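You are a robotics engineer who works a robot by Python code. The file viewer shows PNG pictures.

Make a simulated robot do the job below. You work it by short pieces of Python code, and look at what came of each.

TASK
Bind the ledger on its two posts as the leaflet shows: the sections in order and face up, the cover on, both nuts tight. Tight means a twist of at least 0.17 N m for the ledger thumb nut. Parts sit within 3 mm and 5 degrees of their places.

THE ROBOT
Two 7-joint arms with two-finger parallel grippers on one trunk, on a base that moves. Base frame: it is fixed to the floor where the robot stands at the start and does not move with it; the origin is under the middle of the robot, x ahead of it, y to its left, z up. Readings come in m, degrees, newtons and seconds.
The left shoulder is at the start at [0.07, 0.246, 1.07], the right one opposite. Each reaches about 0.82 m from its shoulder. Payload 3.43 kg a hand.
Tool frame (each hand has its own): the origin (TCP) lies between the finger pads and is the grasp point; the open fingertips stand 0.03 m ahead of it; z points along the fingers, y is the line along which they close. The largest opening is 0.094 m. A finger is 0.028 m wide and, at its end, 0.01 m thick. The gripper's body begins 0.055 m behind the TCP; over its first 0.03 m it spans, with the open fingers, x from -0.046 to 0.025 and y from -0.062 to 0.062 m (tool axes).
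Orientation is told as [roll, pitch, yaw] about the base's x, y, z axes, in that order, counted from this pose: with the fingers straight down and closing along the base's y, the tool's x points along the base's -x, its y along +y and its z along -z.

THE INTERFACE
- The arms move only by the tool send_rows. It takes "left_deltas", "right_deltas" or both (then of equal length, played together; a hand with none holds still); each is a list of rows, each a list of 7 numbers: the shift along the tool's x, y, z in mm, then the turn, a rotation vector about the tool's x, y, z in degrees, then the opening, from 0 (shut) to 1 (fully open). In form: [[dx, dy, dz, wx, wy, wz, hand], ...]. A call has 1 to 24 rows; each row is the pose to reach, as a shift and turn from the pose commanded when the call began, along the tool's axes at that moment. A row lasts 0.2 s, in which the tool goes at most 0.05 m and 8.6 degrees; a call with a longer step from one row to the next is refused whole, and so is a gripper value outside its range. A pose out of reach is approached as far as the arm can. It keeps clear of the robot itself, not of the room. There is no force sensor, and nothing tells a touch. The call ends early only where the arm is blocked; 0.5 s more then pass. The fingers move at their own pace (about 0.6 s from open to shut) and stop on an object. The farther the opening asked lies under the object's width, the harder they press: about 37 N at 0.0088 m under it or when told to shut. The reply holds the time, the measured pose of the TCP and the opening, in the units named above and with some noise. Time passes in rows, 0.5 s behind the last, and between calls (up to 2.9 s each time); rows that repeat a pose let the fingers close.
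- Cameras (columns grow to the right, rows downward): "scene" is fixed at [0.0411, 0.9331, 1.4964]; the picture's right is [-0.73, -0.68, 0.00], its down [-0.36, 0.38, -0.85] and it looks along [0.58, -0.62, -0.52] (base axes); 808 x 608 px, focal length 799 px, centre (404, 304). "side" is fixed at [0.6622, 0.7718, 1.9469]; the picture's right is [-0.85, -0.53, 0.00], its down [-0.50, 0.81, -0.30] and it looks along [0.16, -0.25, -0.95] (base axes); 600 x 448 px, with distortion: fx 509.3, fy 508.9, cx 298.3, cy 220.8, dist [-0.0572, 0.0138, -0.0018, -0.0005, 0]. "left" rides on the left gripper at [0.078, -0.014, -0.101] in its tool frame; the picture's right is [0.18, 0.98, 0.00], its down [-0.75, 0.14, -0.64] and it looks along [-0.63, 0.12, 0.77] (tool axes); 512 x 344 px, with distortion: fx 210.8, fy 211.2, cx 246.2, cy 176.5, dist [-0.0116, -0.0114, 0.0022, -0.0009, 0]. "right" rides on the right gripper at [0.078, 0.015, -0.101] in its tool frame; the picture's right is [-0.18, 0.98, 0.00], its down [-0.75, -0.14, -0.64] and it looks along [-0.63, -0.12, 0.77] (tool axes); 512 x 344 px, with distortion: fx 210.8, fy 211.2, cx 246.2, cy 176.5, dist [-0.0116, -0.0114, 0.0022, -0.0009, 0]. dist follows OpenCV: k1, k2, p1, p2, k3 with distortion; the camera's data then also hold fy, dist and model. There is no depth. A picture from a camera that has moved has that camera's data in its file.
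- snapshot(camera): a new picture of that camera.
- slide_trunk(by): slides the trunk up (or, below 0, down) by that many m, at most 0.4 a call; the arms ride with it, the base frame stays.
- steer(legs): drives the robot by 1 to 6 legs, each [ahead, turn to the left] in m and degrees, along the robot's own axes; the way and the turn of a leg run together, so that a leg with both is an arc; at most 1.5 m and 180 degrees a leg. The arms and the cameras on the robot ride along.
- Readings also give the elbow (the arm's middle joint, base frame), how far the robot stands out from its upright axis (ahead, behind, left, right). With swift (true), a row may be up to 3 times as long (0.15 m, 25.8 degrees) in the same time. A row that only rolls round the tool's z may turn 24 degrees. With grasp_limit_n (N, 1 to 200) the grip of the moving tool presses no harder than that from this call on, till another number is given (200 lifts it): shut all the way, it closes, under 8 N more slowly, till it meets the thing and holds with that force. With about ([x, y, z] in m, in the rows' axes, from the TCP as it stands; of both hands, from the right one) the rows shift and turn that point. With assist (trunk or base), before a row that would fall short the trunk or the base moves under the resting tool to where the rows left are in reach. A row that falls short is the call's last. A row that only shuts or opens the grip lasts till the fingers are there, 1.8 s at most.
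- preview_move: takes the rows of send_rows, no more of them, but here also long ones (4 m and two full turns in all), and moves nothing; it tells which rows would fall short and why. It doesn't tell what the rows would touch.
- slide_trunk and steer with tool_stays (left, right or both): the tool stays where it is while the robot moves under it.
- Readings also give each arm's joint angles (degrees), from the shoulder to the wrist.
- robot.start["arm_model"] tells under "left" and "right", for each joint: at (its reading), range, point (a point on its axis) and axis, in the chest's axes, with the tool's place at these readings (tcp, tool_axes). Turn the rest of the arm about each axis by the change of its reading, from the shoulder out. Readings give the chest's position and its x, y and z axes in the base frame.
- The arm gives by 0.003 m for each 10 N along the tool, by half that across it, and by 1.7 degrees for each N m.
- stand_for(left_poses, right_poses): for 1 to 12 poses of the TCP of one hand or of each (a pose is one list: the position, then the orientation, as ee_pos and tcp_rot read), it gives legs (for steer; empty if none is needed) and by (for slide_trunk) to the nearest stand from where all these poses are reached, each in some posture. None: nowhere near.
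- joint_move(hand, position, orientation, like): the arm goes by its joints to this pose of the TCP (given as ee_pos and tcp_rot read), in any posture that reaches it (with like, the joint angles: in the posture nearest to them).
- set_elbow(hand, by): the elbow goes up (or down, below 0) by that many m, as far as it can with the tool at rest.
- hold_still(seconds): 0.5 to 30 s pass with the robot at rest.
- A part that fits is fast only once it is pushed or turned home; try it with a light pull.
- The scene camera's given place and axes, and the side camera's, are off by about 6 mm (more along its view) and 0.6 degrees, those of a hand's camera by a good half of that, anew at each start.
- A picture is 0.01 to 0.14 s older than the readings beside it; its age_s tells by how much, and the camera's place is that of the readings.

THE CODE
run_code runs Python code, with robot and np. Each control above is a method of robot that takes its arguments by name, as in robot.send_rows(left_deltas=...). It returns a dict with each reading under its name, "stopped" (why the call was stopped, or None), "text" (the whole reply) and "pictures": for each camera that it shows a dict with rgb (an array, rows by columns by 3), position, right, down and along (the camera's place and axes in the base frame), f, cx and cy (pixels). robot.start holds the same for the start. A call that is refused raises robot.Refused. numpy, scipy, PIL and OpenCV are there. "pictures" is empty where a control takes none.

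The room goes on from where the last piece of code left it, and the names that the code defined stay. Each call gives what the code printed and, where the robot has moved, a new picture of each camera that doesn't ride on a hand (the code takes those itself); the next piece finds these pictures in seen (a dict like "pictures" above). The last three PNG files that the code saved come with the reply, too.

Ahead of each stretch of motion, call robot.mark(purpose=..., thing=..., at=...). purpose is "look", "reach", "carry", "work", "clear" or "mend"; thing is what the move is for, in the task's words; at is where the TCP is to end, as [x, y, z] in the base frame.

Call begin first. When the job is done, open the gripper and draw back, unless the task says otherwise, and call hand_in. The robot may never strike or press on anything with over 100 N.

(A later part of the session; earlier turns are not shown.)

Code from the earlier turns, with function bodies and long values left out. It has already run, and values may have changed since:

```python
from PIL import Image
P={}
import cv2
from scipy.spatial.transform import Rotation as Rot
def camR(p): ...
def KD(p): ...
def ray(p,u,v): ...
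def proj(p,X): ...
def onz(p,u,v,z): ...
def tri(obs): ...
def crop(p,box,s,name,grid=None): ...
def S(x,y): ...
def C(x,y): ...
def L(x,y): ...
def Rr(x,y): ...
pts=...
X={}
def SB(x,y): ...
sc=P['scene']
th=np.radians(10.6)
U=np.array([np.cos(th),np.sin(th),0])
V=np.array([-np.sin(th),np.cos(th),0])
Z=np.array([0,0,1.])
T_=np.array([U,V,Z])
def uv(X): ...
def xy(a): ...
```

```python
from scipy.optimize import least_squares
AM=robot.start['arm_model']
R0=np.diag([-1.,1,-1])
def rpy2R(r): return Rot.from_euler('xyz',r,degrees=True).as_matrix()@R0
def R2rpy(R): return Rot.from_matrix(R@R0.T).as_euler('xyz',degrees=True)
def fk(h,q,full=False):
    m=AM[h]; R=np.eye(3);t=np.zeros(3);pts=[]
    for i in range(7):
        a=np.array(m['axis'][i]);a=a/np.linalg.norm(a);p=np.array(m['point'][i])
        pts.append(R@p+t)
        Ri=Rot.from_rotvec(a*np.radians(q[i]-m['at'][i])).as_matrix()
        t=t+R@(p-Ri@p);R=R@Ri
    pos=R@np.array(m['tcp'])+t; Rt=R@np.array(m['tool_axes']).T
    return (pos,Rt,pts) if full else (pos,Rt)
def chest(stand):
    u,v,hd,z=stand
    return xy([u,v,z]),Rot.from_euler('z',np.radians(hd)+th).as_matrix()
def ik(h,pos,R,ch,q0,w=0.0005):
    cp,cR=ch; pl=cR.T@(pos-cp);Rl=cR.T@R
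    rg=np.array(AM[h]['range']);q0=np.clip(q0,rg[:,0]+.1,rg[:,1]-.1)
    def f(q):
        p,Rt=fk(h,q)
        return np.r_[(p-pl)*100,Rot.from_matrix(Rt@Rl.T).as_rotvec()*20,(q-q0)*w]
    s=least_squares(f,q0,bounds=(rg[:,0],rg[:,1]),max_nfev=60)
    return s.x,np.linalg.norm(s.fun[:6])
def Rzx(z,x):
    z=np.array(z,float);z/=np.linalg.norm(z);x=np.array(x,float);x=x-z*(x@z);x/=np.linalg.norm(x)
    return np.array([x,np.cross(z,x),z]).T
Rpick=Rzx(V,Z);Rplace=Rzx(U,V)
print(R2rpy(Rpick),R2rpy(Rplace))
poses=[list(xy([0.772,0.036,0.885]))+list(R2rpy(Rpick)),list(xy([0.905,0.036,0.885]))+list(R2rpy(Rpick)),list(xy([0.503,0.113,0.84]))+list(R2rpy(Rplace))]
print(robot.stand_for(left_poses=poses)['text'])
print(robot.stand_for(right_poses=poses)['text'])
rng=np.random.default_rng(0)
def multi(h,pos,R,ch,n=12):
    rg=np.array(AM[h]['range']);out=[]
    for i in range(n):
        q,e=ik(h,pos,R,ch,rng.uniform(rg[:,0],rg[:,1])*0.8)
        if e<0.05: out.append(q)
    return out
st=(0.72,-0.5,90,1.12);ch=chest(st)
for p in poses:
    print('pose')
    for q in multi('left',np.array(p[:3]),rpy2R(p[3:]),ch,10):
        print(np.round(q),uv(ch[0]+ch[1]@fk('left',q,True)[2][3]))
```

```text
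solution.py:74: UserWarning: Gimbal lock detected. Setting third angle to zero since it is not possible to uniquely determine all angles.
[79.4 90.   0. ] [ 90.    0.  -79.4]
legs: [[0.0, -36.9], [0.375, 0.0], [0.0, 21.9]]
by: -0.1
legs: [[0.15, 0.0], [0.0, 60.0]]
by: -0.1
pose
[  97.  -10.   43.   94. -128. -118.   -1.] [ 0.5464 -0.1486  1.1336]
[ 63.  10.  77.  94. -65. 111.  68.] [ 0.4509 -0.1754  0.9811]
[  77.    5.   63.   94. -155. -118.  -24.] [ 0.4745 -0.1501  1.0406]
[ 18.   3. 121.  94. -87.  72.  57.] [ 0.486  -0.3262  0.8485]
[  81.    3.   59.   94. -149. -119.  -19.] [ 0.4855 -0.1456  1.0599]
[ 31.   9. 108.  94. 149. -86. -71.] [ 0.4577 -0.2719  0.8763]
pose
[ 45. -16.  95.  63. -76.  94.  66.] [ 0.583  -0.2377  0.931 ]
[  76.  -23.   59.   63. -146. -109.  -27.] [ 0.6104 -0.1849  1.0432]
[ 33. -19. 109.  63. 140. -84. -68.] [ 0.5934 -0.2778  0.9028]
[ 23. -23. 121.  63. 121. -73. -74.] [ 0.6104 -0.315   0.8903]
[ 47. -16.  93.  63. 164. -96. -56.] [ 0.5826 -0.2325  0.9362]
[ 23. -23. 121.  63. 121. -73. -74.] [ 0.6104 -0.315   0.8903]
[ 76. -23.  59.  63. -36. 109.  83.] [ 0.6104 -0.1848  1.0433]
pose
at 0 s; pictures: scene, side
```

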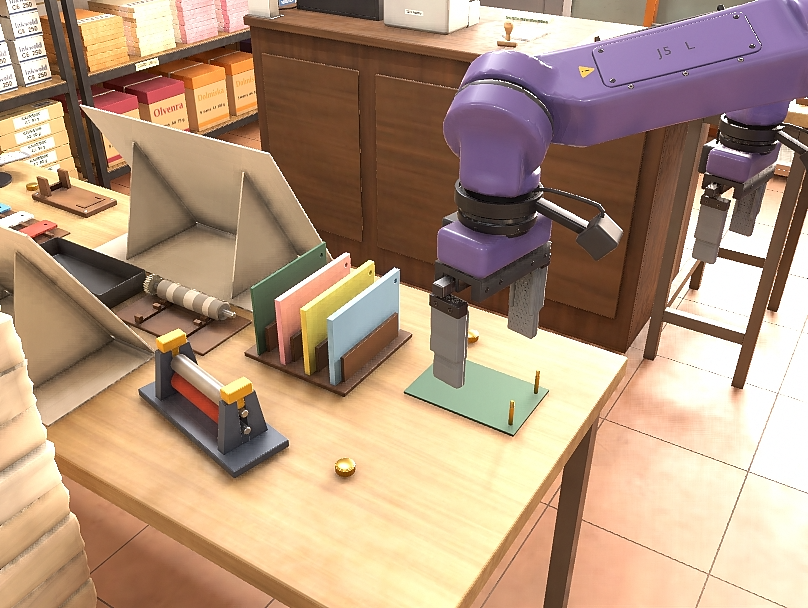

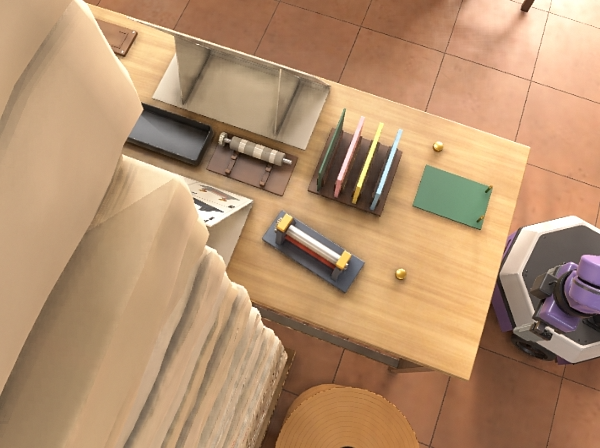

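```python
import warnings; warnings.filterwarnings('ignore')
def rodr(a,t):
    K=np.array([[0,-a[2],a[1]],[a[2],0,-a[0]],[-a[1],a[0],0]]);return np.eye(3)+np.sin(t)*K+(1-np.cos(t))*K@K
AMn={h:dict(ax=np.array(AM[h]['axis'])/np.linalg.norm(AM[h]['axis'],axis=1)[:,None],pt=np.array(AM[h]['point']),at=np.array(AM[h]['at']),rg=np.array(AM[h]['range']),tcp=np.array(AM[h]['tcp']),R=Rot.from_matrix(np.array(AM[h]['tool_axes']).T).as_matrix()) for h in AM}
def fkj(h,q):
    m=AMn[h];R=np.eye(3);t=np.zeros(3);ps=np.zeros((7,3));ax=np.zeros((7,3))
    for i in range(7):
        p=m['pt'][i];ps[i]=R@p+t;ax[i]=R@m['ax'][i]
        Ri=rodr(m['ax'][i],np.radians(q[i]-m['at'][i]));t=t+R@(p-Ri@p);R=R@Ri
    pos=R@m['tcp']+t
    return pos,R@m['R'],ps,np.vstack([np.cross(ax,pos-ps).T,ax.T*0.2])
def ik2(h,pos,R,ch,q0,it=40,null=0.0):
    cp,cR=ch;pl=cR.T@(pos-cp);Rl=cR.T@R;rg=AMn[h]['rg'];q=np.array(q0,float)
    for k in range(it):
        p,Rt,ps,J=fkj(h,q)
        e=np.r_[pl-p,0.2*cv2.Rodrigues(Rl@Rt.T)[0].ravel()]
        if np.linalg.norm(e)<1e-4 and (null==0 or k>3): break
        Ji=J.T@np.linalg.inv(J@J.T+1e-4*np.eye(6))
        dq=np.degrees(Ji@e)
        if null:
            g=np.clip(25-(q-rg[:,0]),0,None)-np.clip(25-(rg[:,1]-q),0,None)
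            dq+=(np.eye(7)-Ji@J)@g*null
        dq*=min(1,20/np.abs(dq).max())
        q=np.clip(q+dq,rg[:,0],rg[:,1])
    return q,np.linalg.norm(e)
def margin(h,q): rg=AMn[h]['rg'];return float(np.minimum(q-rg[:,0],rg[:,1]-q).min())
def best(h,pos,R,ch,n=6,zmin=0.9):
    rg=AMn[h]['rg'];b=(-1,None)
    for i in range(n):
        q,e=ik2(h,pos,R,ch,rng.uniform(rg[:,0],rg[:,1])*0.7,null=0.5)
        if e<1e-3:
            el=ch[0]+ch[1]@fkj(h,q)[2][3]
            if el[2]>zmin and margin(h,q)>b[0]: b=(margin(h,q),q)
    return b
Rdown=Rzx(-Z,-V)
tests=[('left',xy([0.772,0.03,0.885]),Rpick),('left',xy([0.905,0.03,0.885]),Rpick),('left',xy([0.905,0.03,0.96]),Rpick),('left',xy([0.503,0.113,0.84]),Rplace),('left',xy([0.46,0.113,0.85]),Rplace),('left',xy([0.66,0.335,0.84]),Rdown),('right',xy([0.65,0.09,0.87]),Rdown)]
import time;t0=time.time()
for st in [(0.65,-0.36,70,1.07),(0.65,-0.42,80,1.07),(0.62,-0.42,70,1.07),(0.70,-0.40,70,1.07),(0.70,-0.40,90,1.07),(0.70,-0.36,80,1.07),(0.70,-0.45,60,1.07)]:
    ch=chest(st);print(st,[round(best(h,p,R,ch)[0]) for h,p,R in tests],round(time.time()-t0))
```

```text
(0.65, -0.36, 70, 1.07) [-1, -1, -1, 36, 25, 34, 14] 1
(0.65, -0.42, 80, 1.07) [10, -1, -1, 22, 19, -1, 23] 2
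(0.62, -0.42, 70, 1.07) [9, 10, 11, 33, 12, -1, 10] 3
(0.7, -0.4, 70, 1.07) [7, 3, 7, 22, 18, 36, -1] 4
(0.7, -0.4, 90, 1.07) [10, 2, 2, 21, 21, -1, 31] 4
(0.7, -0.36, 80, 1.07) [-1, -1, -1, 27, 6, 23, 19] 5
(0.7, -0.45, 60, 1.07) [16, 15, 19, 18, 5, 28, -1] 6
at 0 s; pictures: none, as the robot has not moved
```

```python
def elb(h,q,ch): return uv(ch[0]+ch[1]@fkj(h,q)[2][3])
Rhold=Rzx(xy([-0.3,0.6,-0.75]),-Z)
tests=[('left',xy([0.772,0.02,0.885]),Rpick),('left',xy([0.905,0.02,0.885]),Rpick),('left',xy([0.905,0.03,0.96]),Rpick),('left',xy([0.503,0.113,0.84]),Rplace),('left',xy([0.47,0.113,0.84]),Rplace),('left',xy([0.66,0.335,0.84]),Rdown),('right',xy([0.65,0.09,0.87]),Rhold)]
res=[]
t0=time.time()
for hd in (55,65,75):
  for u in (0.6,0.67,0.74):
    for v in (-0.42,-0.47,-0.52):
      for z in (1.0,1.07):
        st=(u,v,hd,z);ch=chest(st)
        m=[round(best(h,p,R,ch,n=4,zmin=0.88)[0]) for h,p,R in tests]
        res.append((st,m))
  print(time.time()-t0)
  if time.time()-t0>100:break
for st,m in res:
    if min(m[:5])>5: print(st,m)
```

```text
10.224690675735474
22.349602937698364
35.85205602645874
(0.6, -0.52, 55, 1.07) [21, 24, 24, 21, 9, -1, -1]
(0.67, -0.47, 55, 1.0) [11, 12, 17, 15, 20, 17, -1]
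(0.67, -0.52, 55, 1.07) [13, 22, 20, 9, 8, -1, -1]
(0.6, -0.47, 65, 1.07) [18, 14, 15, 28, 9, -1, 17]
(0.6, -0.52, 65, 1.0) [19, 13, 19, 15, 11, -1, 6]
(0.6, -0.52, 65, 1.07) [13, 11, 16, 13, 12, -1, 8]
(0.67, -0.52, 65, 1.07) [31, 29, 27, 17, 11, -1, 6]
(0.67, -0.47, 75, 1.07) [18, 16, 17, 15, 12, -1, 14]
(0.67, -0.52, 75, 1.07) [16, 15, 18, 6, 15, -1, 12]
(0.74, -0.52, 75, 1.07) [27, 20, 32, 13, 25, -1, 9]
at 0 s; pictures: none, as the robot has not moved
```

```python
from scipy.spatial.transform import Slerp
def interp(p0,Ra,p1,Rb,n):
    sl=Slerp([0,1],Rot.from_matrix([Ra,Rb]))
    return [(p0+(p1-p0)*s,sl(s).as_matrix()) for s in np.linspace(0,1,n+1)[1:]]
def simpath(h,q,ch,wps,n=12,verbose=True,null=0.3):
    ok=True;mm=99
    for (p0,Ra),(p1,Rb) in zip(wps[:-1],wps[1:]):
        mx=0;m=99;em=0
        for p,R in interp(p0,Ra,p1,Rb,n):
            q2,e=ik2(h,p,R,ch,q,it=15,null=null);mx=max(mx,np.abs(q2-q).max());q=q2;m=min(m,margin(h,q));em=max(em,e)
        if verbose: print('  ->',np.round(uv(p1),3),np.round(q),'step',round(mx),'margin',round(m),'err',round(em,4),'elbow',np.round(elb(h,q,ch),2))
    return q
st=(0.68,-0.50,70,1.07);ch=chest(st)
pick=xy([0.86,0.035,0.885]);
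wps=[(pick,Rpick),(pick+Z*0.08,Rpick),(xy([0.503,0.113,0.90]),Rplace),(xy([0.503,0.113,0.84]),Rplace),(xy([0.47,0.113,0.84]),Rplace),(xy([0.52,0.0,0.93]),Rot.from_matrix([Rplace,Rpick]).mean().as_matrix()),(xy([0.905,0.0,0.885]),Rpick)]
seen_=[]
for i in range(14):
    rg=AMn['left']['rg'];q,e=ik2('left',pick,Rpick,ch,rng.uniform(rg[:,0],rg[:,1])*0.7,null=0.5)
    if e<1e-3 and all(np.abs(q-s).max()>40 for s in seen_):
        seen_.append(q);print(np.round(q),np.round(elb('left',q,ch),2));simpath('left',q,ch,wps)
```

```text
[ 37.   7. 112.  94. -88. 109.  44.] [ 0.53 -0.17  0.85]
  -> [0.86  0.035 0.965] [ 41.   5. 118. 100. -87. 112.  31.] step 1 margin 28 err 0.0 elbow [ 0.54 -0.16  0.86]
  -> [0.503 0.113 0.9  ] [ 36.  77. 126.  79. 155.  85. -44.] step 98 margin 0 err 0.0043 elbow [ 0.23 -0.19  1.01]
  -> [0.503 0.113 0.84 ] [ 31.  70. 127.  72. 151.  88. -50.] step 1 margin 10 err 0.0001 elbow [ 0.25 -0.19  0.98]
  -> [0.47  0.113 0.84 ] [ 31.  72. 126.  68. 149.  95. -54.] step 1 margin 14 err 0.0001 elbow [ 0.25 -0.19  0.98]
  -> [ 0.52 -0.    0.93] [ 65. 120.  92. 144. 128.  -3.  -0.] step 31 margin 0 err 0.0396 elbow [ 0.19 -0.36  1.12]
  -> [ 0.905 -0.     0.885] [ 22. -10. 125.  86. 135. -95. -78.] step 35 margin 0 err 0.1163 elbow [ 0.58 -0.26  0.82]
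[ 26.   1. 124.  94. 145. -96. -77.] [ 0.54 -0.22  0.82]
  -> [0.86  0.035 0.965] [ 27.  -4. 130. 100. 146. -96. -91.] step 2 margin 17 err 0.0 elbow [ 0.56 -0.22  0.82]
  -> [0.503 0.113 0.9  ] [  -2.  -23.  147.  144.  164. -122. -172.] step 23 margin 0 err 0.4953 elbow [ 0.6  -0.38  0.81]
  -> [0.503 0.113 0.84 ] [ -12.  -23.  147.  144.  164. -113. -172.] step 1 margin 0 err 0.4953 elbow [ 0.58 -0.42  0.81]
  -> [0.47  0.113 0.84 ] [ -14.  -23.  147.  144.  164. -114. -172.] step 0 margin 0 err 0.4993 elbow [ 0.58 -0.43  0.81]
  -> [ 0.52 -0.    0.93] [ -40.  -23.  147.  144.  164.  -85. -172.] step 3 margin 0 err 0.4792 elbow [ 0.54 -0.53  0.85]
  -> [ 0.905 -0.     0.885] [ 22. -10. 125.  86. 134. -94. -79.] step 28 margin 0 err 0.2768 elbow [ 0.58 -0.26  0.82]
[  94.    1.   55.   94. -114. -136.   -2.] [ 0.59 -0.08  1.07]
  -> [0.86  0.035 0.965] [ 102.    5.   62.  100. -110. -138.   -8.] step 1 margin 24 err 0.0 elbow [ 0.57 -0.08  1.12]
  -> [0.503 0.113 0.9  ] [ 123.   48.   -7.   80. -156.  110.  -88.] step 57 margin 1 err 0.0002 elbow [ 0.33 -0.11  1.15]
  -> [0.503 0.113 0.84 ] [ 106.   33.  -16.   72. -148.  131. -108.] step 3 margin 10 err 0.0001 elbow [ 0.4  -0.07  1.11]
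  -> [0.47  0.113 0.84 ] [ 103.   34.  -20.   68. -152.  140. -114.] step 1 margin 12 err 0.0001 elbow [ 0.39 -0.07  1.1 ]
  -> [ 0.52 -0.    0.93] [ 147.   -0.  -38.  144.  -91.  100. -148.] step 9 margin 0 err 0.0055 elbow [ 0.52 -0.18  1.3 ]
  -> [ 0.905 -0.     0.885] [ 116.  -23.    9.   91.   47.  115. -172.] step 17 margin 0 err 0.3894 elbow [ 0.67 -0.15  1.16]
[108. -11.  42.  94.  -9. 125.  97.] [ 0.64 -0.12  1.13]
  -> [0.86  0.035 0.965] [110.   0.  55. 100. -20. 132.  79.] step 3 margin 14 err 0.0 elbow [ 0.59 -0.1   1.15]
  -> [0.503 0.113 0.9  ] [119.  68.  20.  79.  61. -92. 167.] step 49 margin 5 err 0.0001 elbow [ 0.26 -0.15  1.1 ]
  -> [0.503 0.113 0.84 ] [ 107.   56.   12.   72.   83. -104.  160.] step 3 margin 6 err 0.0001 elbow [ 0.31 -0.11  1.09]
  -> [0.47  0.113 0.84 ] [ 106.   56.    9.   68.   87. -112.  164.] step 1 margin 8 err 0.0001 elbow [ 0.31 -0.11  1.09]
  -> [ 0.52 -0.    0.93] [154.   9. -37. 144. 141. -88.  83.] step 14 margin 0 err 0.0057 elbow [ 0.46 -0.19  1.32]
  -> [ 0.905 -0.     0.885] [ 23.  -9. 124.  86. 136. -96. -78.] step 55 margin 0 err 0.128 elbow [ 0.58 -0.26  0.82]
at 0 s; pictures: none, as the robot has not moved
```

```python
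from scipy.optimize import fsolve
def drive(p,legs,n=20):
    x,y,h=p;tr=[]
    for d,a in legs:
        for i in range(n):
            h2=h+a/n;m=np.radians((h+h2)/2);x+=d/n*np.cos(m);y+=d/n*np.sin(m);h=h2;tr.append((x,y,h))
    return np.array(tr)
mk=lambda s:[[0.06,s[0]],[s[1],0],[0.45,80.6-s[0]]]
s=fsolve(lambda s:drive((0,0,-10.6),mk(s))[-1,:2]-[0.68,-0.50],[-50,0.6]);legs=[[round(float(a),3),round(float(b),1)] for a,b in mk(s)]
tr=drive((0,0,-10.6),legs);print(legs,tr[-1],np.linalg.norm(tr[:,:2]-[0.477,-0.04],axis=1).min(),tr[:,1].min())
robot.mark(purpose="reach",thing="ledger and its leaflet",at=[float(a) for a in xy([0.79,-0.16,1.06])])
r=robot.steer(legs=legs);print(r['text'])
print(uv(r['chest position']))
def snap(c): return robot.snapshot(camera=c)['pictures'][c]
def show(p,name,s=2): Image.fromarray(cv2.resize(p['rgb'],None,fx=s,fy=s,interpolation=cv2.INTER_CUBIC)).save(name)
R1=snap('right');L1=snap('left');show(R1,'a.png');show(L1,'b.png')
```

```text
[[0.06, -50.3], [0.566, 0.0], [0.45, 130.9]] [ 0.6798 -0.5001 70.    ] 0.3728405531080527 -0.6296088906352955
clock: 11.1
left_ee_pos: [0.3727, 0.0708, 1.1096]
left_tcp_rot: [0.1, 0.0, 80.8]
left_gripper_width: 0.0943
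left_joint angles: [169.7, -7.4, -43.3, 101.6, 39.7, -90.8, -18.5]
left_elbow: [0.5655, -0.2022, 1.3499]
right_ee_pos: [0.8171, -0.0219, 1.0572]
right_tcp_rot: [0.0, -0.1, 80.9]
right_gripper_width: 0.0941
right_joint angles: [133.5, 19.7, 78.9, 105.9, 98.8, 102.1, -131.7]
right_elbow: [1.1243, -0.1529, 1.2577]
trunk travel left (down, up): [-0.65, 0.19]
robot x, y, heading: [0.7692, -0.3783, 80.8]
stands out: [0.432, 0.272, 0.523, 0.377]
chest position: [0.7683, -0.3771, 1.0696]
chest axes: [[0.1585, 0.9874, 0.0], [-0.9874, 0.1585, 0.0002], [0.0002, 0.0, 1.0]]
cut short: leg 3
[ 0.6858 -0.512   1.0696]
at 11 s; pictures: scene, side, a.png, b.png
```

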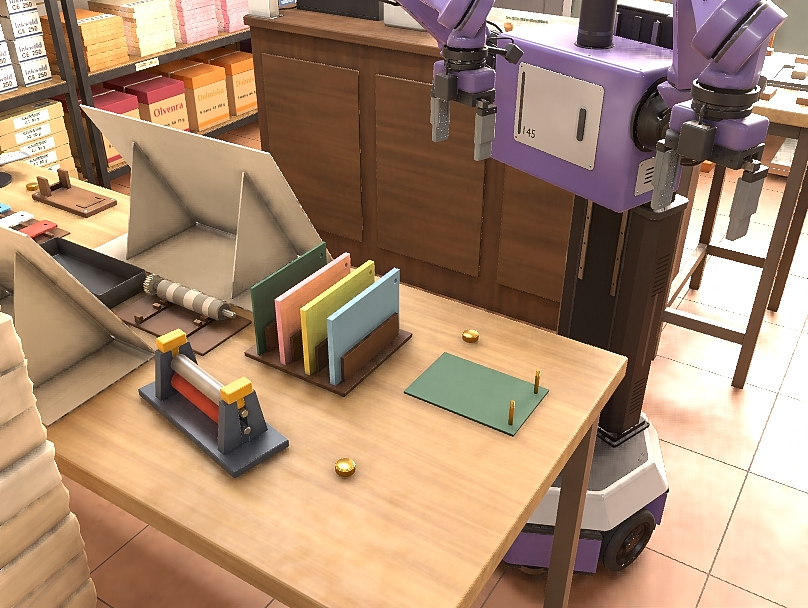

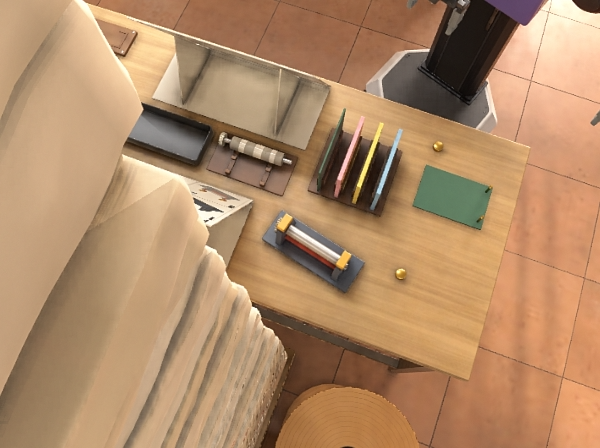

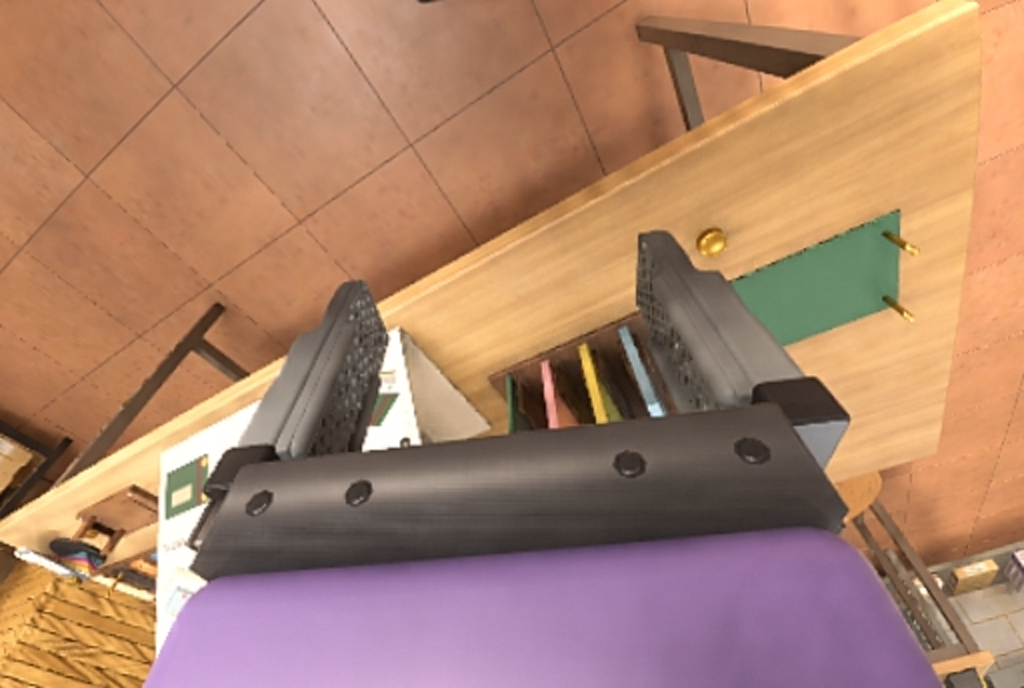

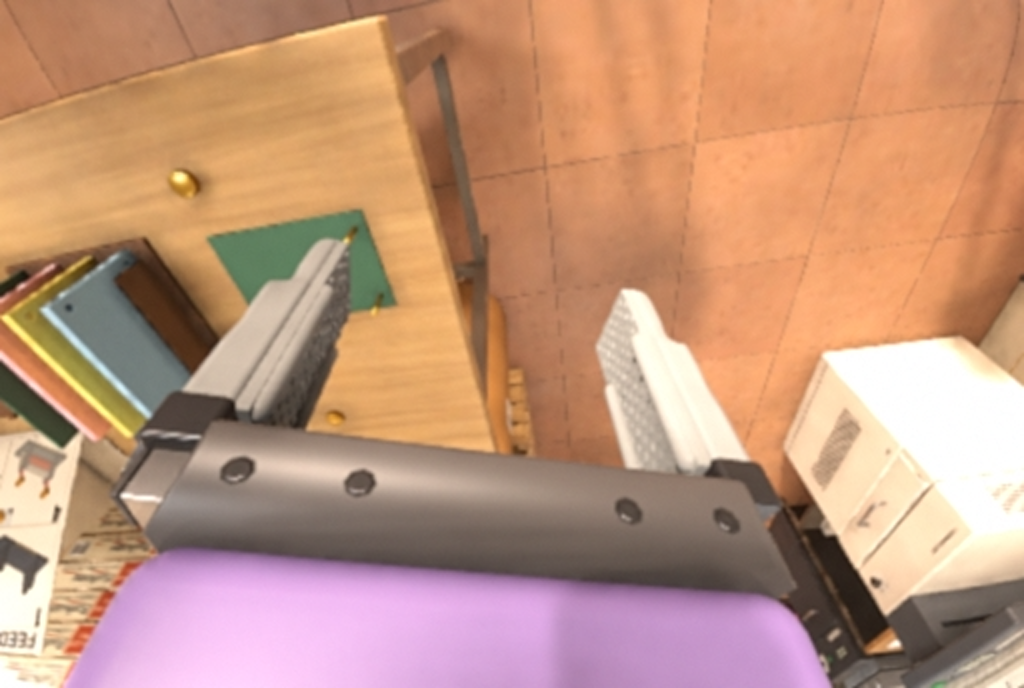

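```python
print(r['stopped'])
def read(n=1):
    rs=[robot.snapshot(camera='side') for i in range(n)]
    return rs
rr=robot.snapshot(camera='right');print(rr.keys());print(rr['text'])
def pose_of(r,h): return np.array(r[h+'_ee_pos'],float),rpy2R(r[h+'_tcp_rot'])
CAM={'left':(np.array([0.078,-0.014,-0.101]),),'right':(np.array([0.078,0.015,-0.101]),)}
for h,p,rd in [('left',P['left'],robot.start),('right',P['right'],robot.start),('left',L1,r),('right',R1,r)]:
    pos,Rt=pose_of(rd,h)
    print(h,Rt.T@(np.array(p['position'])-pos),(camR(p)@Rt).ravel())
```

```text
None
dict_keys(['stopped', 'text', 'taken', 'pictures'])
taken
left [ 0.0779 -0.014  -0.0995] [ 0.1832  0.9831  0.0001 -0.7535  0.1405 -0.6422 -0.6314  0.1176  0.7665]
right [ 0.0762  0.0133 -0.0988] [-0.1839  0.9829 -0.0034 -0.753  -0.1431 -0.6424 -0.6319 -0.1155  0.7664]
left [ 0.0779 -0.0132 -0.0992] [ 0.1845  0.9828  0.0014 -0.7535  0.1423 -0.6419 -0.631   0.1174  0.7669]
right [ 0.0779  0.0142 -0.1009] [-0.185   0.9827 -0.0012 -0.7545 -0.1427 -0.6407 -0.6298 -0.1176  0.7678]
at 11 s; pictures: none, as the robot has not moved
```

```python
def orth(M): u_,s_,v_=np.linalg.svd(M);return u_@v_
CAMT={'left':(np.array([0.078,-0.014,-0.101]),orth(np.array([[0.1832,0.9831,0],[-0.7535,0.1405,-0.6422],[-0.6314,0.1176,0.7665]]))),
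      'right':(np.array([0.078,0.0146,-0.101]),orth(np.array([[-0.1832,0.9831,0],[-0.7535,-0.1405,-0.6422],[-0.6314,-0.1176,0.7665]])))}
def vcam(h,pos,Rt):
    p=dict(P[h]);c,M=CAMT[h];p['position']=pos+Rt@c;A=M@Rt.T;p['right'],p['down'],p['along']=A;return p
CMD={h:pose_of(r,h) for h in ('left','right')};GR={'left':1.0,'right':1.0};LAST=r
def plan(h,wps,g=None,vl=0.04,va=7.5,nmin=2,n=None):
    """smooth path through waypoints [(pos,R),...] -> list of (pos,R,grip)"""
    from scipy.interpolate import PchipInterpolator
    W=[CMD[h]]+list(wps)
    d=[max(np.linalg.norm(b[0]-a[0])/vl,np.degrees(Rot.from_matrix(b[1]@a[1].T).magnitude())/va,1e-3) for a,b in zip(W[:-1],W[1:])]
    s=np.r_[0,np.cumsum(d)]
    pp=PchipInterpolator(s,np.array([w[0] for w in W]));sl=Slerp(s,Rot.from_matrix([w[1] for w in W]))
    N=n or max(nmin,int(np.ceil(s[-1]))+1)
    while True:
        wt=np.ones(N)
        if N>=3: wt[0]=wt[-1]=0.5
        ss=np.clip(np.cumsum(wt)/wt.sum()*s[-1],0,s[-1])
        Ps=np.vstack([W[0][0],pp(ss)]);Rs=sl(np.r_[0,ss])
        if np.linalg.norm(np.diff(Ps,axis=0),axis=1).max()<0.049 and np.degrees((Rs[1:]*Rs[:-1].inv()).magnitude()).max()<8.4: break
        N+=1
    g0=GR[h];g1=g0 if g is None else g
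    return [(Ps[i+1],Rs[i+1].as_matrix(),g0+(g1-g0)*min(1,(i+1)/max(1,0.6*N))) for i in range(N)]
def torows(h,path,base=None):
    p0,Ra=base or CMD[h]
    return [[float(a) for a in np.r_[Ra.T@(p-p0)*1000,np.degrees(Rot.from_matrix(Ra.T@R).as_rotvec()),np.clip(g,0,1)]] for p,R,g in path]
def prev(h,path):
    t=robot.preview_move(**{h+'_deltas':torows(h,path)});print(t['text']);return t
def status(r,hs):
    for h in hs:
        p,R=pose_of(r,h)
        print(h,'uv',uv(p),'err mm',np.round(uv(p-CMD[h][0])*1000,1),'rot err',np.round(np.degrees(uv(Rot.from_matrix(R@CMD[h][1].T).as_rotvec())),2),'w',r[h+'_gripper_width'],'q',r[h+'_joint angles'],'elbow',np.round(uv(r[h+'_elbow']),2))
    print('t',r['clock'],'stopped',r['stopped'],'chest',uv(r['chest position']),[l for l in r['text'].split('\n') if not l.startswith(('left_','right_','clock','trunk travel','robot x','stands','chest'))])
def run(paths,**kw):
    global LAST
    N=max(len(p) for p in paths.values())
    paths={h:p+[p[-1]]*(N-len(p)) for h,p in paths.items()}
    for i in range(0,N,24):
        r=robot.send_rows(**{h+'_deltas':torows(h,p[i:i+24]) for h,p in paths.items()},**kw);LAST=r
        bad=False
        for h,p in paths.items():
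            e=p[i:i+24][-1];CMD[h]=(e[0],e[1]);GR[h]=e[2]
            pm,Rm=pose_of(r,h)
            if np.linalg.norm(pm-e[0])>0.012 or np.degrees(Rot.from_matrix(Rm@e[1].T).magnitude())>4: bad=True
        if r['stopped'] or bad:
            status(r,paths);print('!!! fell short')
            for h in paths: CMD[h]=pose_of(r,h)
            return False
    status(r,paths);return True
LF=xy([[0.978,-0.062,0.812],[1.392,-0.062,0.812],[1.392,0.088,1.077],[0.978,0.088,1.077]])
def viewpose(h,campos,target,off):
    # tool pose with camera at campos, target 'off' degrees from tool z, camera roll cancelled
    d=target-campos;d/=np.linalg.norm(d);rt=np.cross(Z,d);rt/=np.linalg.norm(rt)
    al=Rot.from_rotvec(-rt*np.radians(40-off)).apply(d)
    A=np.array([rt,np.cross(al,rt),al]);Rt=A.T@CAMT[h][1]
    return campos-Rt@CAMT[h][0],Rt
cen=LF.mean(0);nrm=xy([0,-0.87,0.492])
for dist,off in [(0.33,22),(0.36,20),(0.40,18)]:
    vp=viewpose('right',cen+nrm*dist,cen,off)
    print(uv(vp[0]),uv(vp[1][:,2]),uv(vp[1][:,0]),proj(vcam('right',*vp),LF).round().tolist())
vp=viewpose('right',cen+nrm*0.34,cen,22)
pa=plan('right',[vp]);print(len(pa));t=prev('right',pa);print(t.keys())
```

```text
[ 1.1851 -0.1491  1.0773] [ 0.0001  0.6232 -0.782 ] [ 0.1832 -0.7688 -0.6127] [[402.0, -9.0], [89.0, -10.0], [126.0, 202.0], [366.0, 202.0]]
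[ 1.1851 -0.1742  1.0965] [ 0.0001  0.6501 -0.7598] [ 0.1832 -0.747  -0.6391] [[392.0, -11.0], [100.0, -11.0], [135.0, 187.0], [357.0, 187.0]]
[ 1.1851 -0.2082  1.1206] [ 0.0001  0.6763 -0.7367] [ 0.1832 -0.7242 -0.6648] [[380.0, -11.0], [112.0, -12.0], [144.0, 172.0], [348.0, 172.0]]
11
right hand would fall short: row 8, 9, 10, 11 (row 8: joint 1, 7 at its end (1 is at the shoulder); short by 0.027 m and 3.0 degrees; another posture of the arm reaches the last pose; with assist the robot looks for a place from which the rows are in reach)
dict_keys(['stopped', 'text', 'right hand would fall short', 'pictures'])
at 11 s; pictures: scene, side
```

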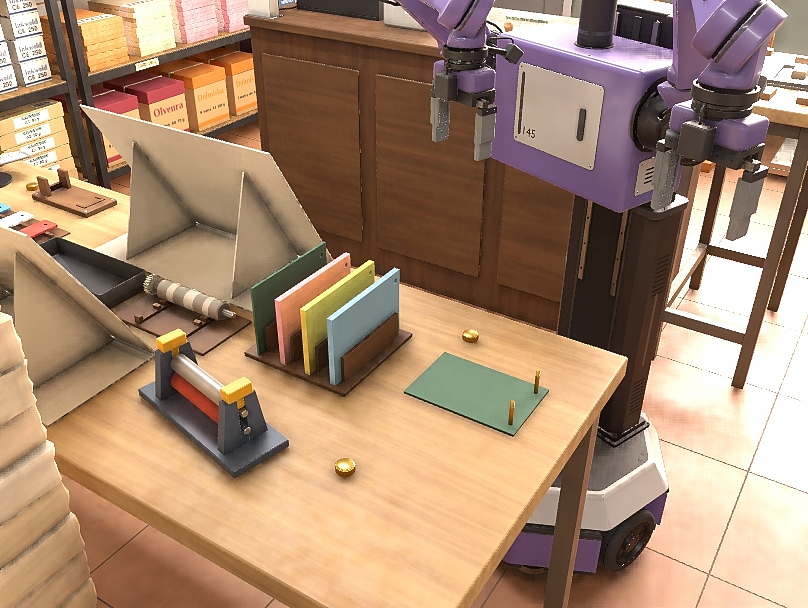

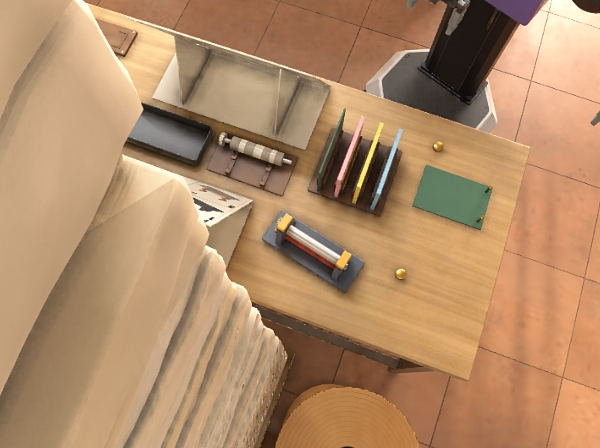

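```python
def rollz(pose,a,h='right'):
    p,R=pose;c=p+R@CAMT[h][0];R2=Rot.from_rotvec(R[:,2]*np.radians(a)).as_matrix()@R
    return c-R2@CAMT[h][0],R2
for du,roll in [(-0.05,0),(-0.05,15),(-0.09,0),(-0.09,10),(-0.05,-15)]:
    vp=rollz(viewpose('right',cen+nrm*0.33+U*du,cen,26),roll)
    print(du,roll,uv(vp[0]),proj(vcam('right',*vp),LF).round().tolist(),proj(vcam('right',*vp),xy([[0.772,0.05,0.927],[0.905,0.05,0.82]])).round().tolist())
    t=prev('right',plan('right',[vp]))
```

```text
-0.05 0 [ 1.1561 -0.1531  1.0695] [[398.0, -12.0], [107.0, 36.0], [144.0, 217.0], [385.0, 213.0]] [[518.0, 107.0], [414.0, 56.0]]
right hand would fall short: row 9, 10 (row 9: joint 1, 7 at its end (1 is at the shoulder); short by 0.034 m and 4.0 degrees; another posture of the arm reaches the last pose; with assist the robot looks for a place from which the rows are in reach)
-0.05 15 [ 1.176  -0.1588  1.0679] [[402.0, -62.0], [129.0, 73.0], [194.0, 230.0], [445.0, 182.0]] [[537.0, 48.0], [439.0, 2.0]]
every row is in reach
-0.09 0 [ 1.132  -0.1564  1.0711] [[394.0, -30.0], [118.0, 52.0], [160.0, 215.0], [395.0, 209.0]] [[542.0, 89.0], [425.0, 38.0]]
every row is in reach
-0.09 10 [ 1.1448 -0.1615  1.0704] [[395.0, -62.0], [133.0, 75.0], [192.0, 223.0], [435.0, 189.0]] [[532.0, 55.0], [441.0, 1.0]]
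every row is in reach
-0.05 -15 [ 1.1355 -0.1517  1.0679] [[383.0, 33.0], [90.0, -9.0], [90.0, 194.0], [331.0, 232.0]] [[457.0, 161.0], [382.0, 97.0]]
right hand would fall short: row 8, 9, 10 (row 8: joint 7 at its end (1 is at the shoulder); short by 0.038 m and 5.0 degrees; another posture of the arm reaches the last pose; with assist the robot looks for a place from which the rows are in reach)
at 11 s; pictures: scene, side
```

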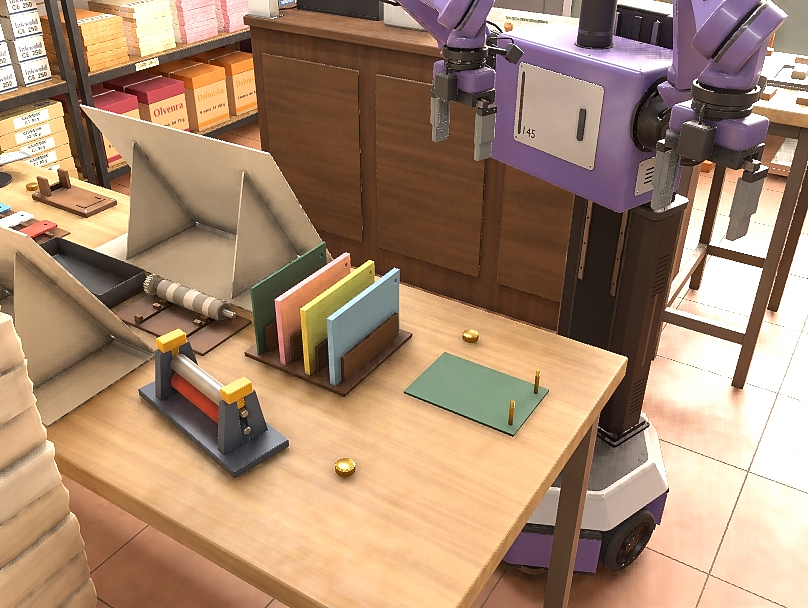

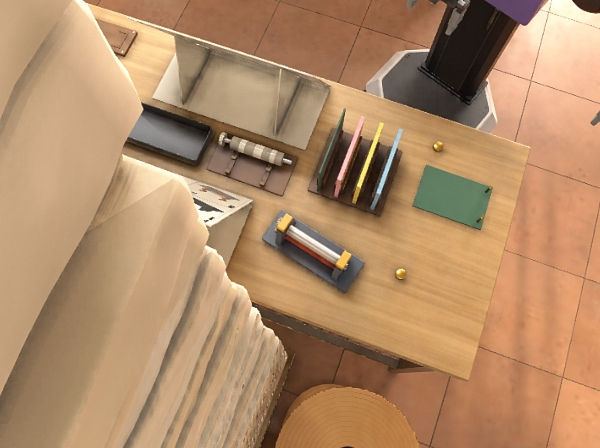

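```python
def avgsnap(c,n=6):
    ps=[snap(c) for i in range(n)];p=dict(ps[0])
    p['rgb']=np.clip(np.mean([q['rgb'].astype(float) for q in ps],0)+0.5,0,255).astype(np.uint8)
    p['position']=np.mean([q['position'] for q in ps],0);A=orth(np.mean([camR(q) for q in ps],0));p['right'],p['down'],p['along']=A
    p['sd']=np.std([q['position'] for q in ps],0)
    return p
def rectify(p,quad,W,H,name=None):
    # quad: BL,BR,TR,TL in world
    a,b=np.meshgrid(np.linspace(0,1,W),np.linspace(1,0,H))
    Xw=quad[0]+a[...,None]*(quad[1]-quad[0])+b[...,None]*(quad[3]-quad[0])
    m=proj(p,Xw.reshape(-1,3)).reshape(H,W,2).astype(np.float32)
    im=cv2.remap(p['rgb'],m[...,0],m[...,1],cv2.INTER_CUBIC)
    if name: Image.fromarray(im).save(name)
    return im
vp=viewpose('right',cen+nrm*0.33+U*-0.09,cen,25)
mid=interp(*CMD['right'],*vp,10)[6]
robot.mark(purpose="look",thing="leaflet",at=[float(a) for a in vp[0]])
run({'right':plan('right',[mid])});R2=avgsnap('right');print(R2['sd'])
run({'right':plan('right',[vp])});R3=avgsnap('right')
Image.fromarray(cv2.resize(R2['rgb'][::-1,::-1],None,fx=2.5,fy=2.5,interpolation=cv2.INTER_CUBIC)).save('a.png')
Image.fromarray(cv2.resize(R3['rgb'][::-1,::-1],None,fx=2.5,fy=2.5,interpolation=cv2.INTER_CUBIC)).save('b.png')
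rectify(R3,LF,1240,915,'c.png');
```

```text
right uv [ 1.0311 -0.1613  1.0694] err mm [-1.1 -0.7  0.9] rot err [-0.12  0.11  0.08] w 0.0941 q [146.8, 59.2, 61.5, 125.0, 73.0, 96.4, -157.2] elbow [ 1.2  -0.51  1.2 ]
t 13.0 stopped None chest [ 0.6854 -0.5117  1.0696] ["right joints allow a turn about the tool's z of: [360.0, -10.0]"]
[0. 0. 0.]
right uv [ 1.1305 -0.1553  1.0731] err mm [-1.6  0.5 -0.2] rot err [-0.37  0.01  0.11] w 0.0941 q [150.1, 75.5, 54.8, 124.0, 62.4, 90.2, -172.5] elbow [ 1.22 -0.56  1.14]
t 14.3 stopped None chest [ 0.6858 -0.512   1.0696] ["right joints allow a turn about the tool's z of: [340.0, 0.0]"]
at 14 s; pictures: scene, side, a.png, b.png, c.png
```

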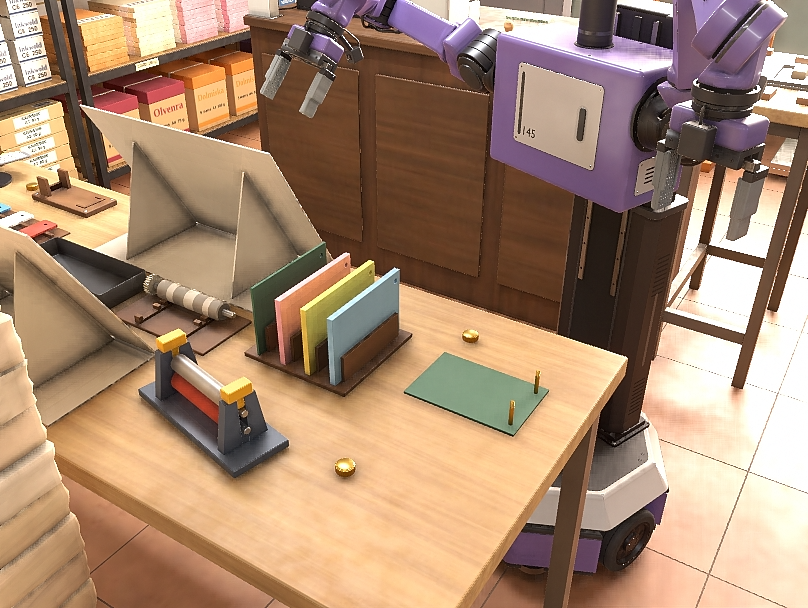

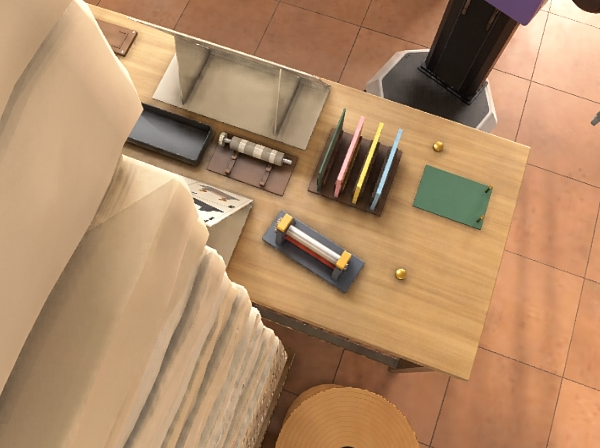

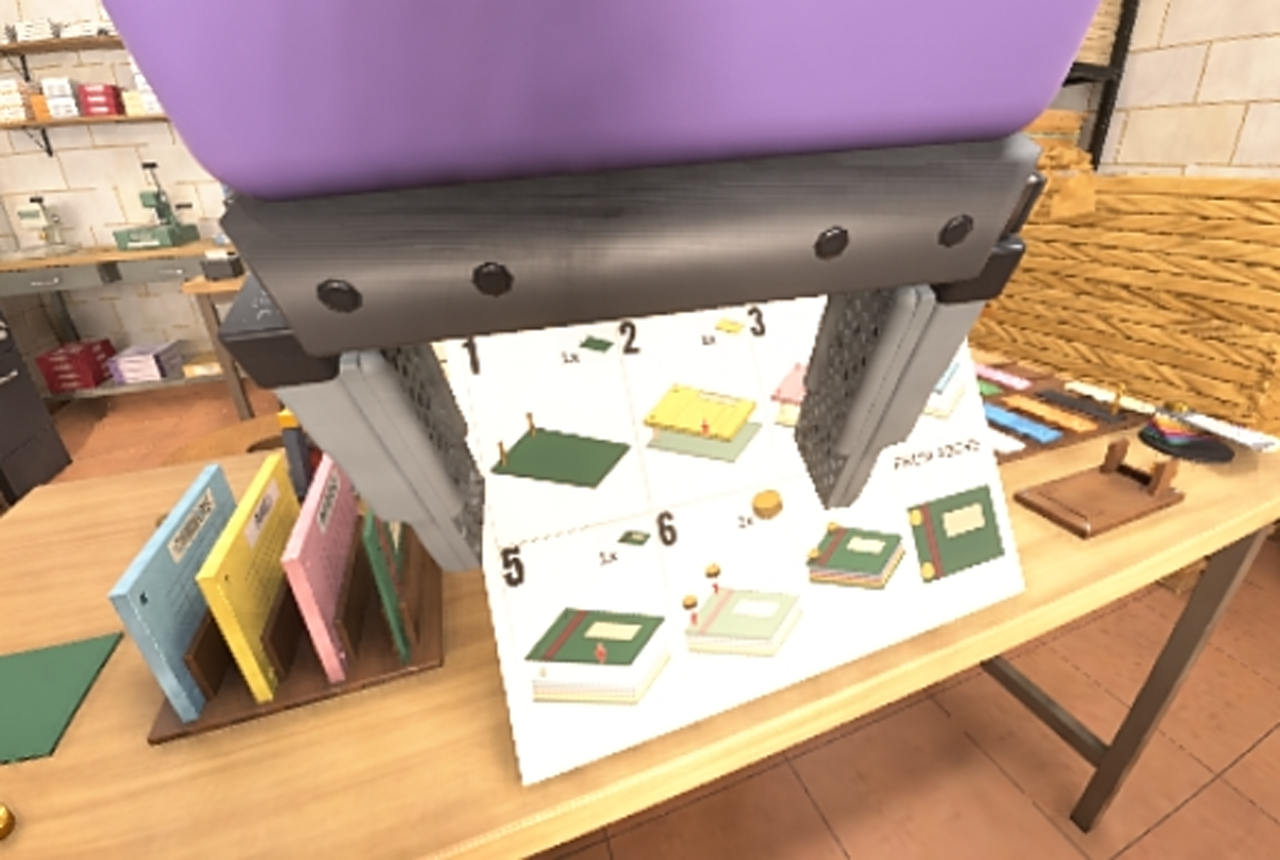

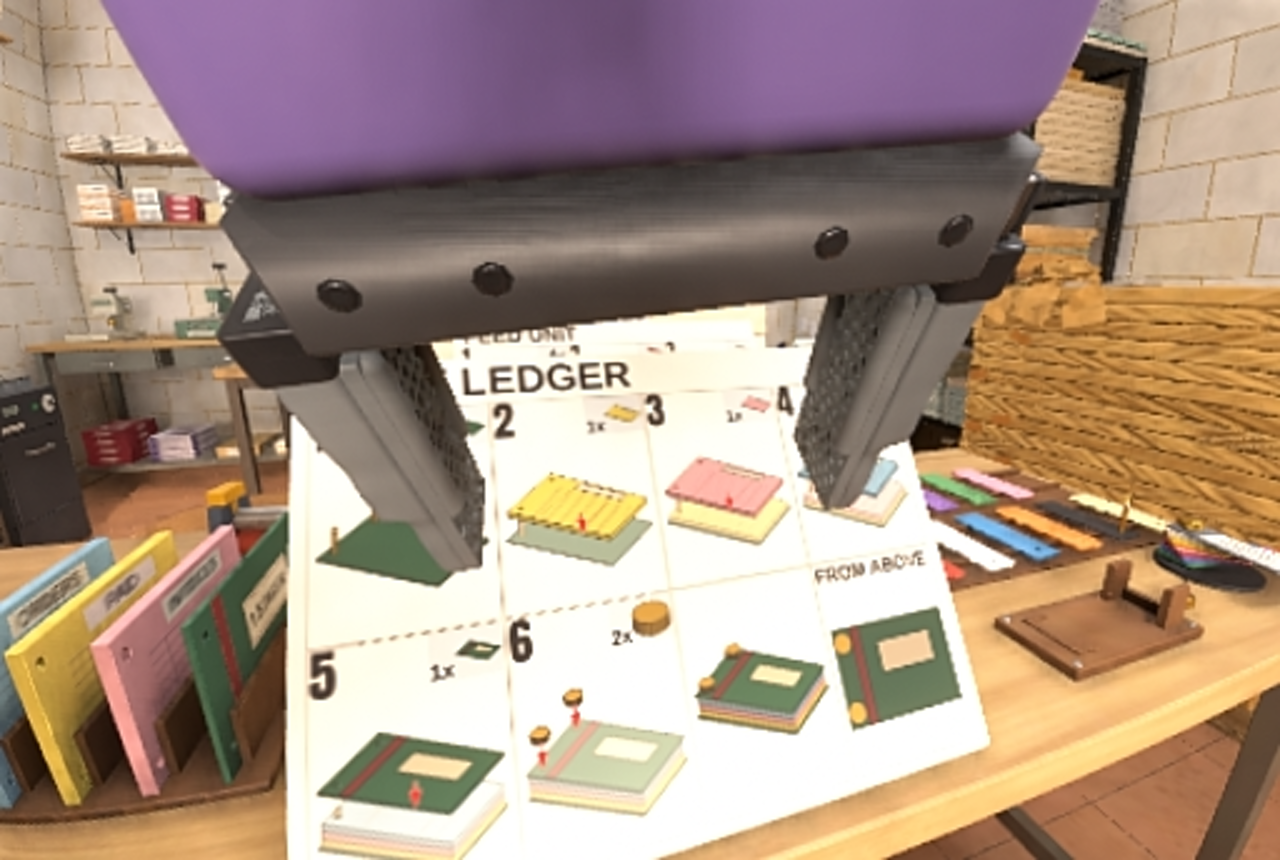

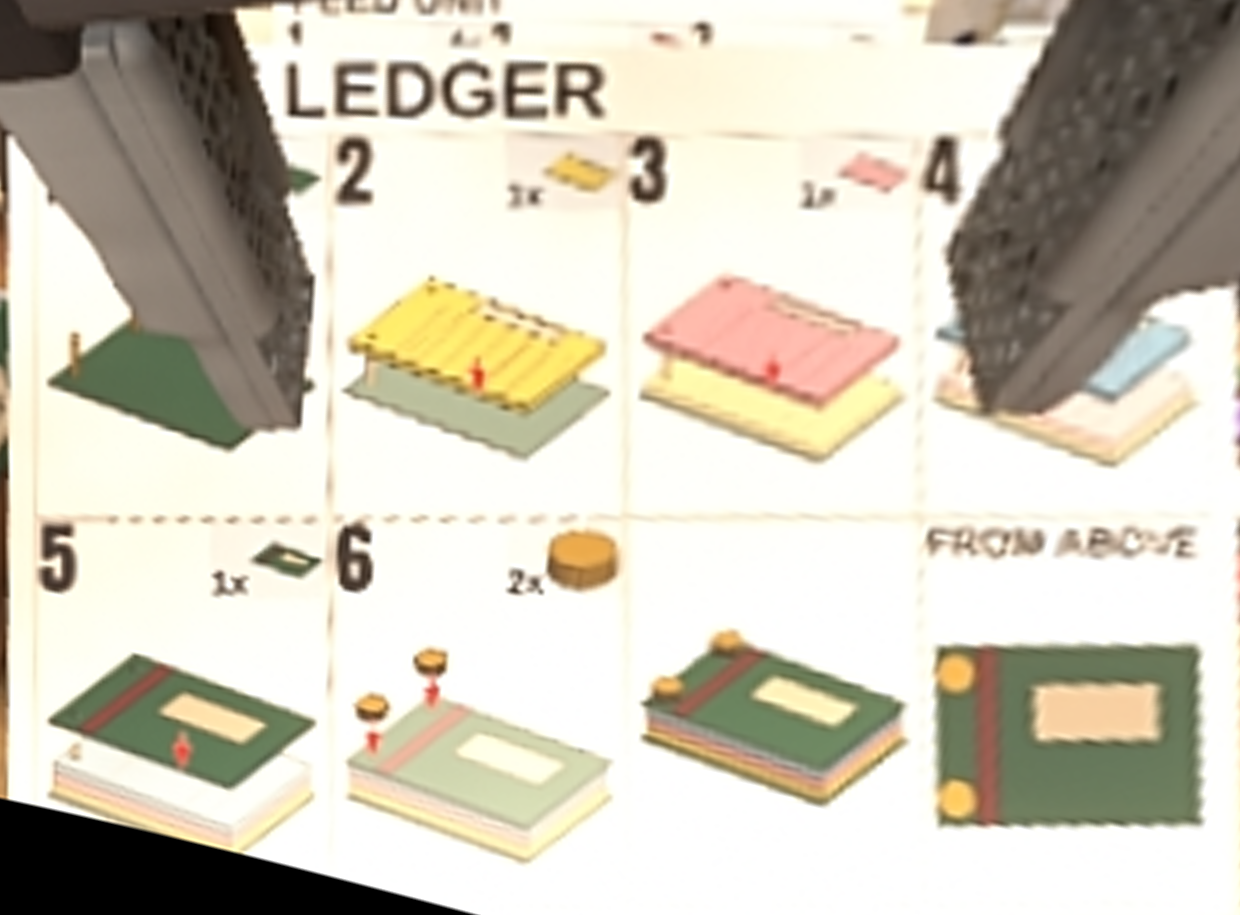

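```python
SC0=avgsnap('scene',8);SD0=avgsnap('side',8);L1=avgsnap('left',6)
crop(SC0,(495,360,560,440),14,'a.png',5)
crop(SC0,(300,232,410,300),12,'b.png',5)
crop(R1,(410,95,470,170),14,'c.png',5);
```

```text
at 14 s; pictures: a.png, b.png, c.png
```

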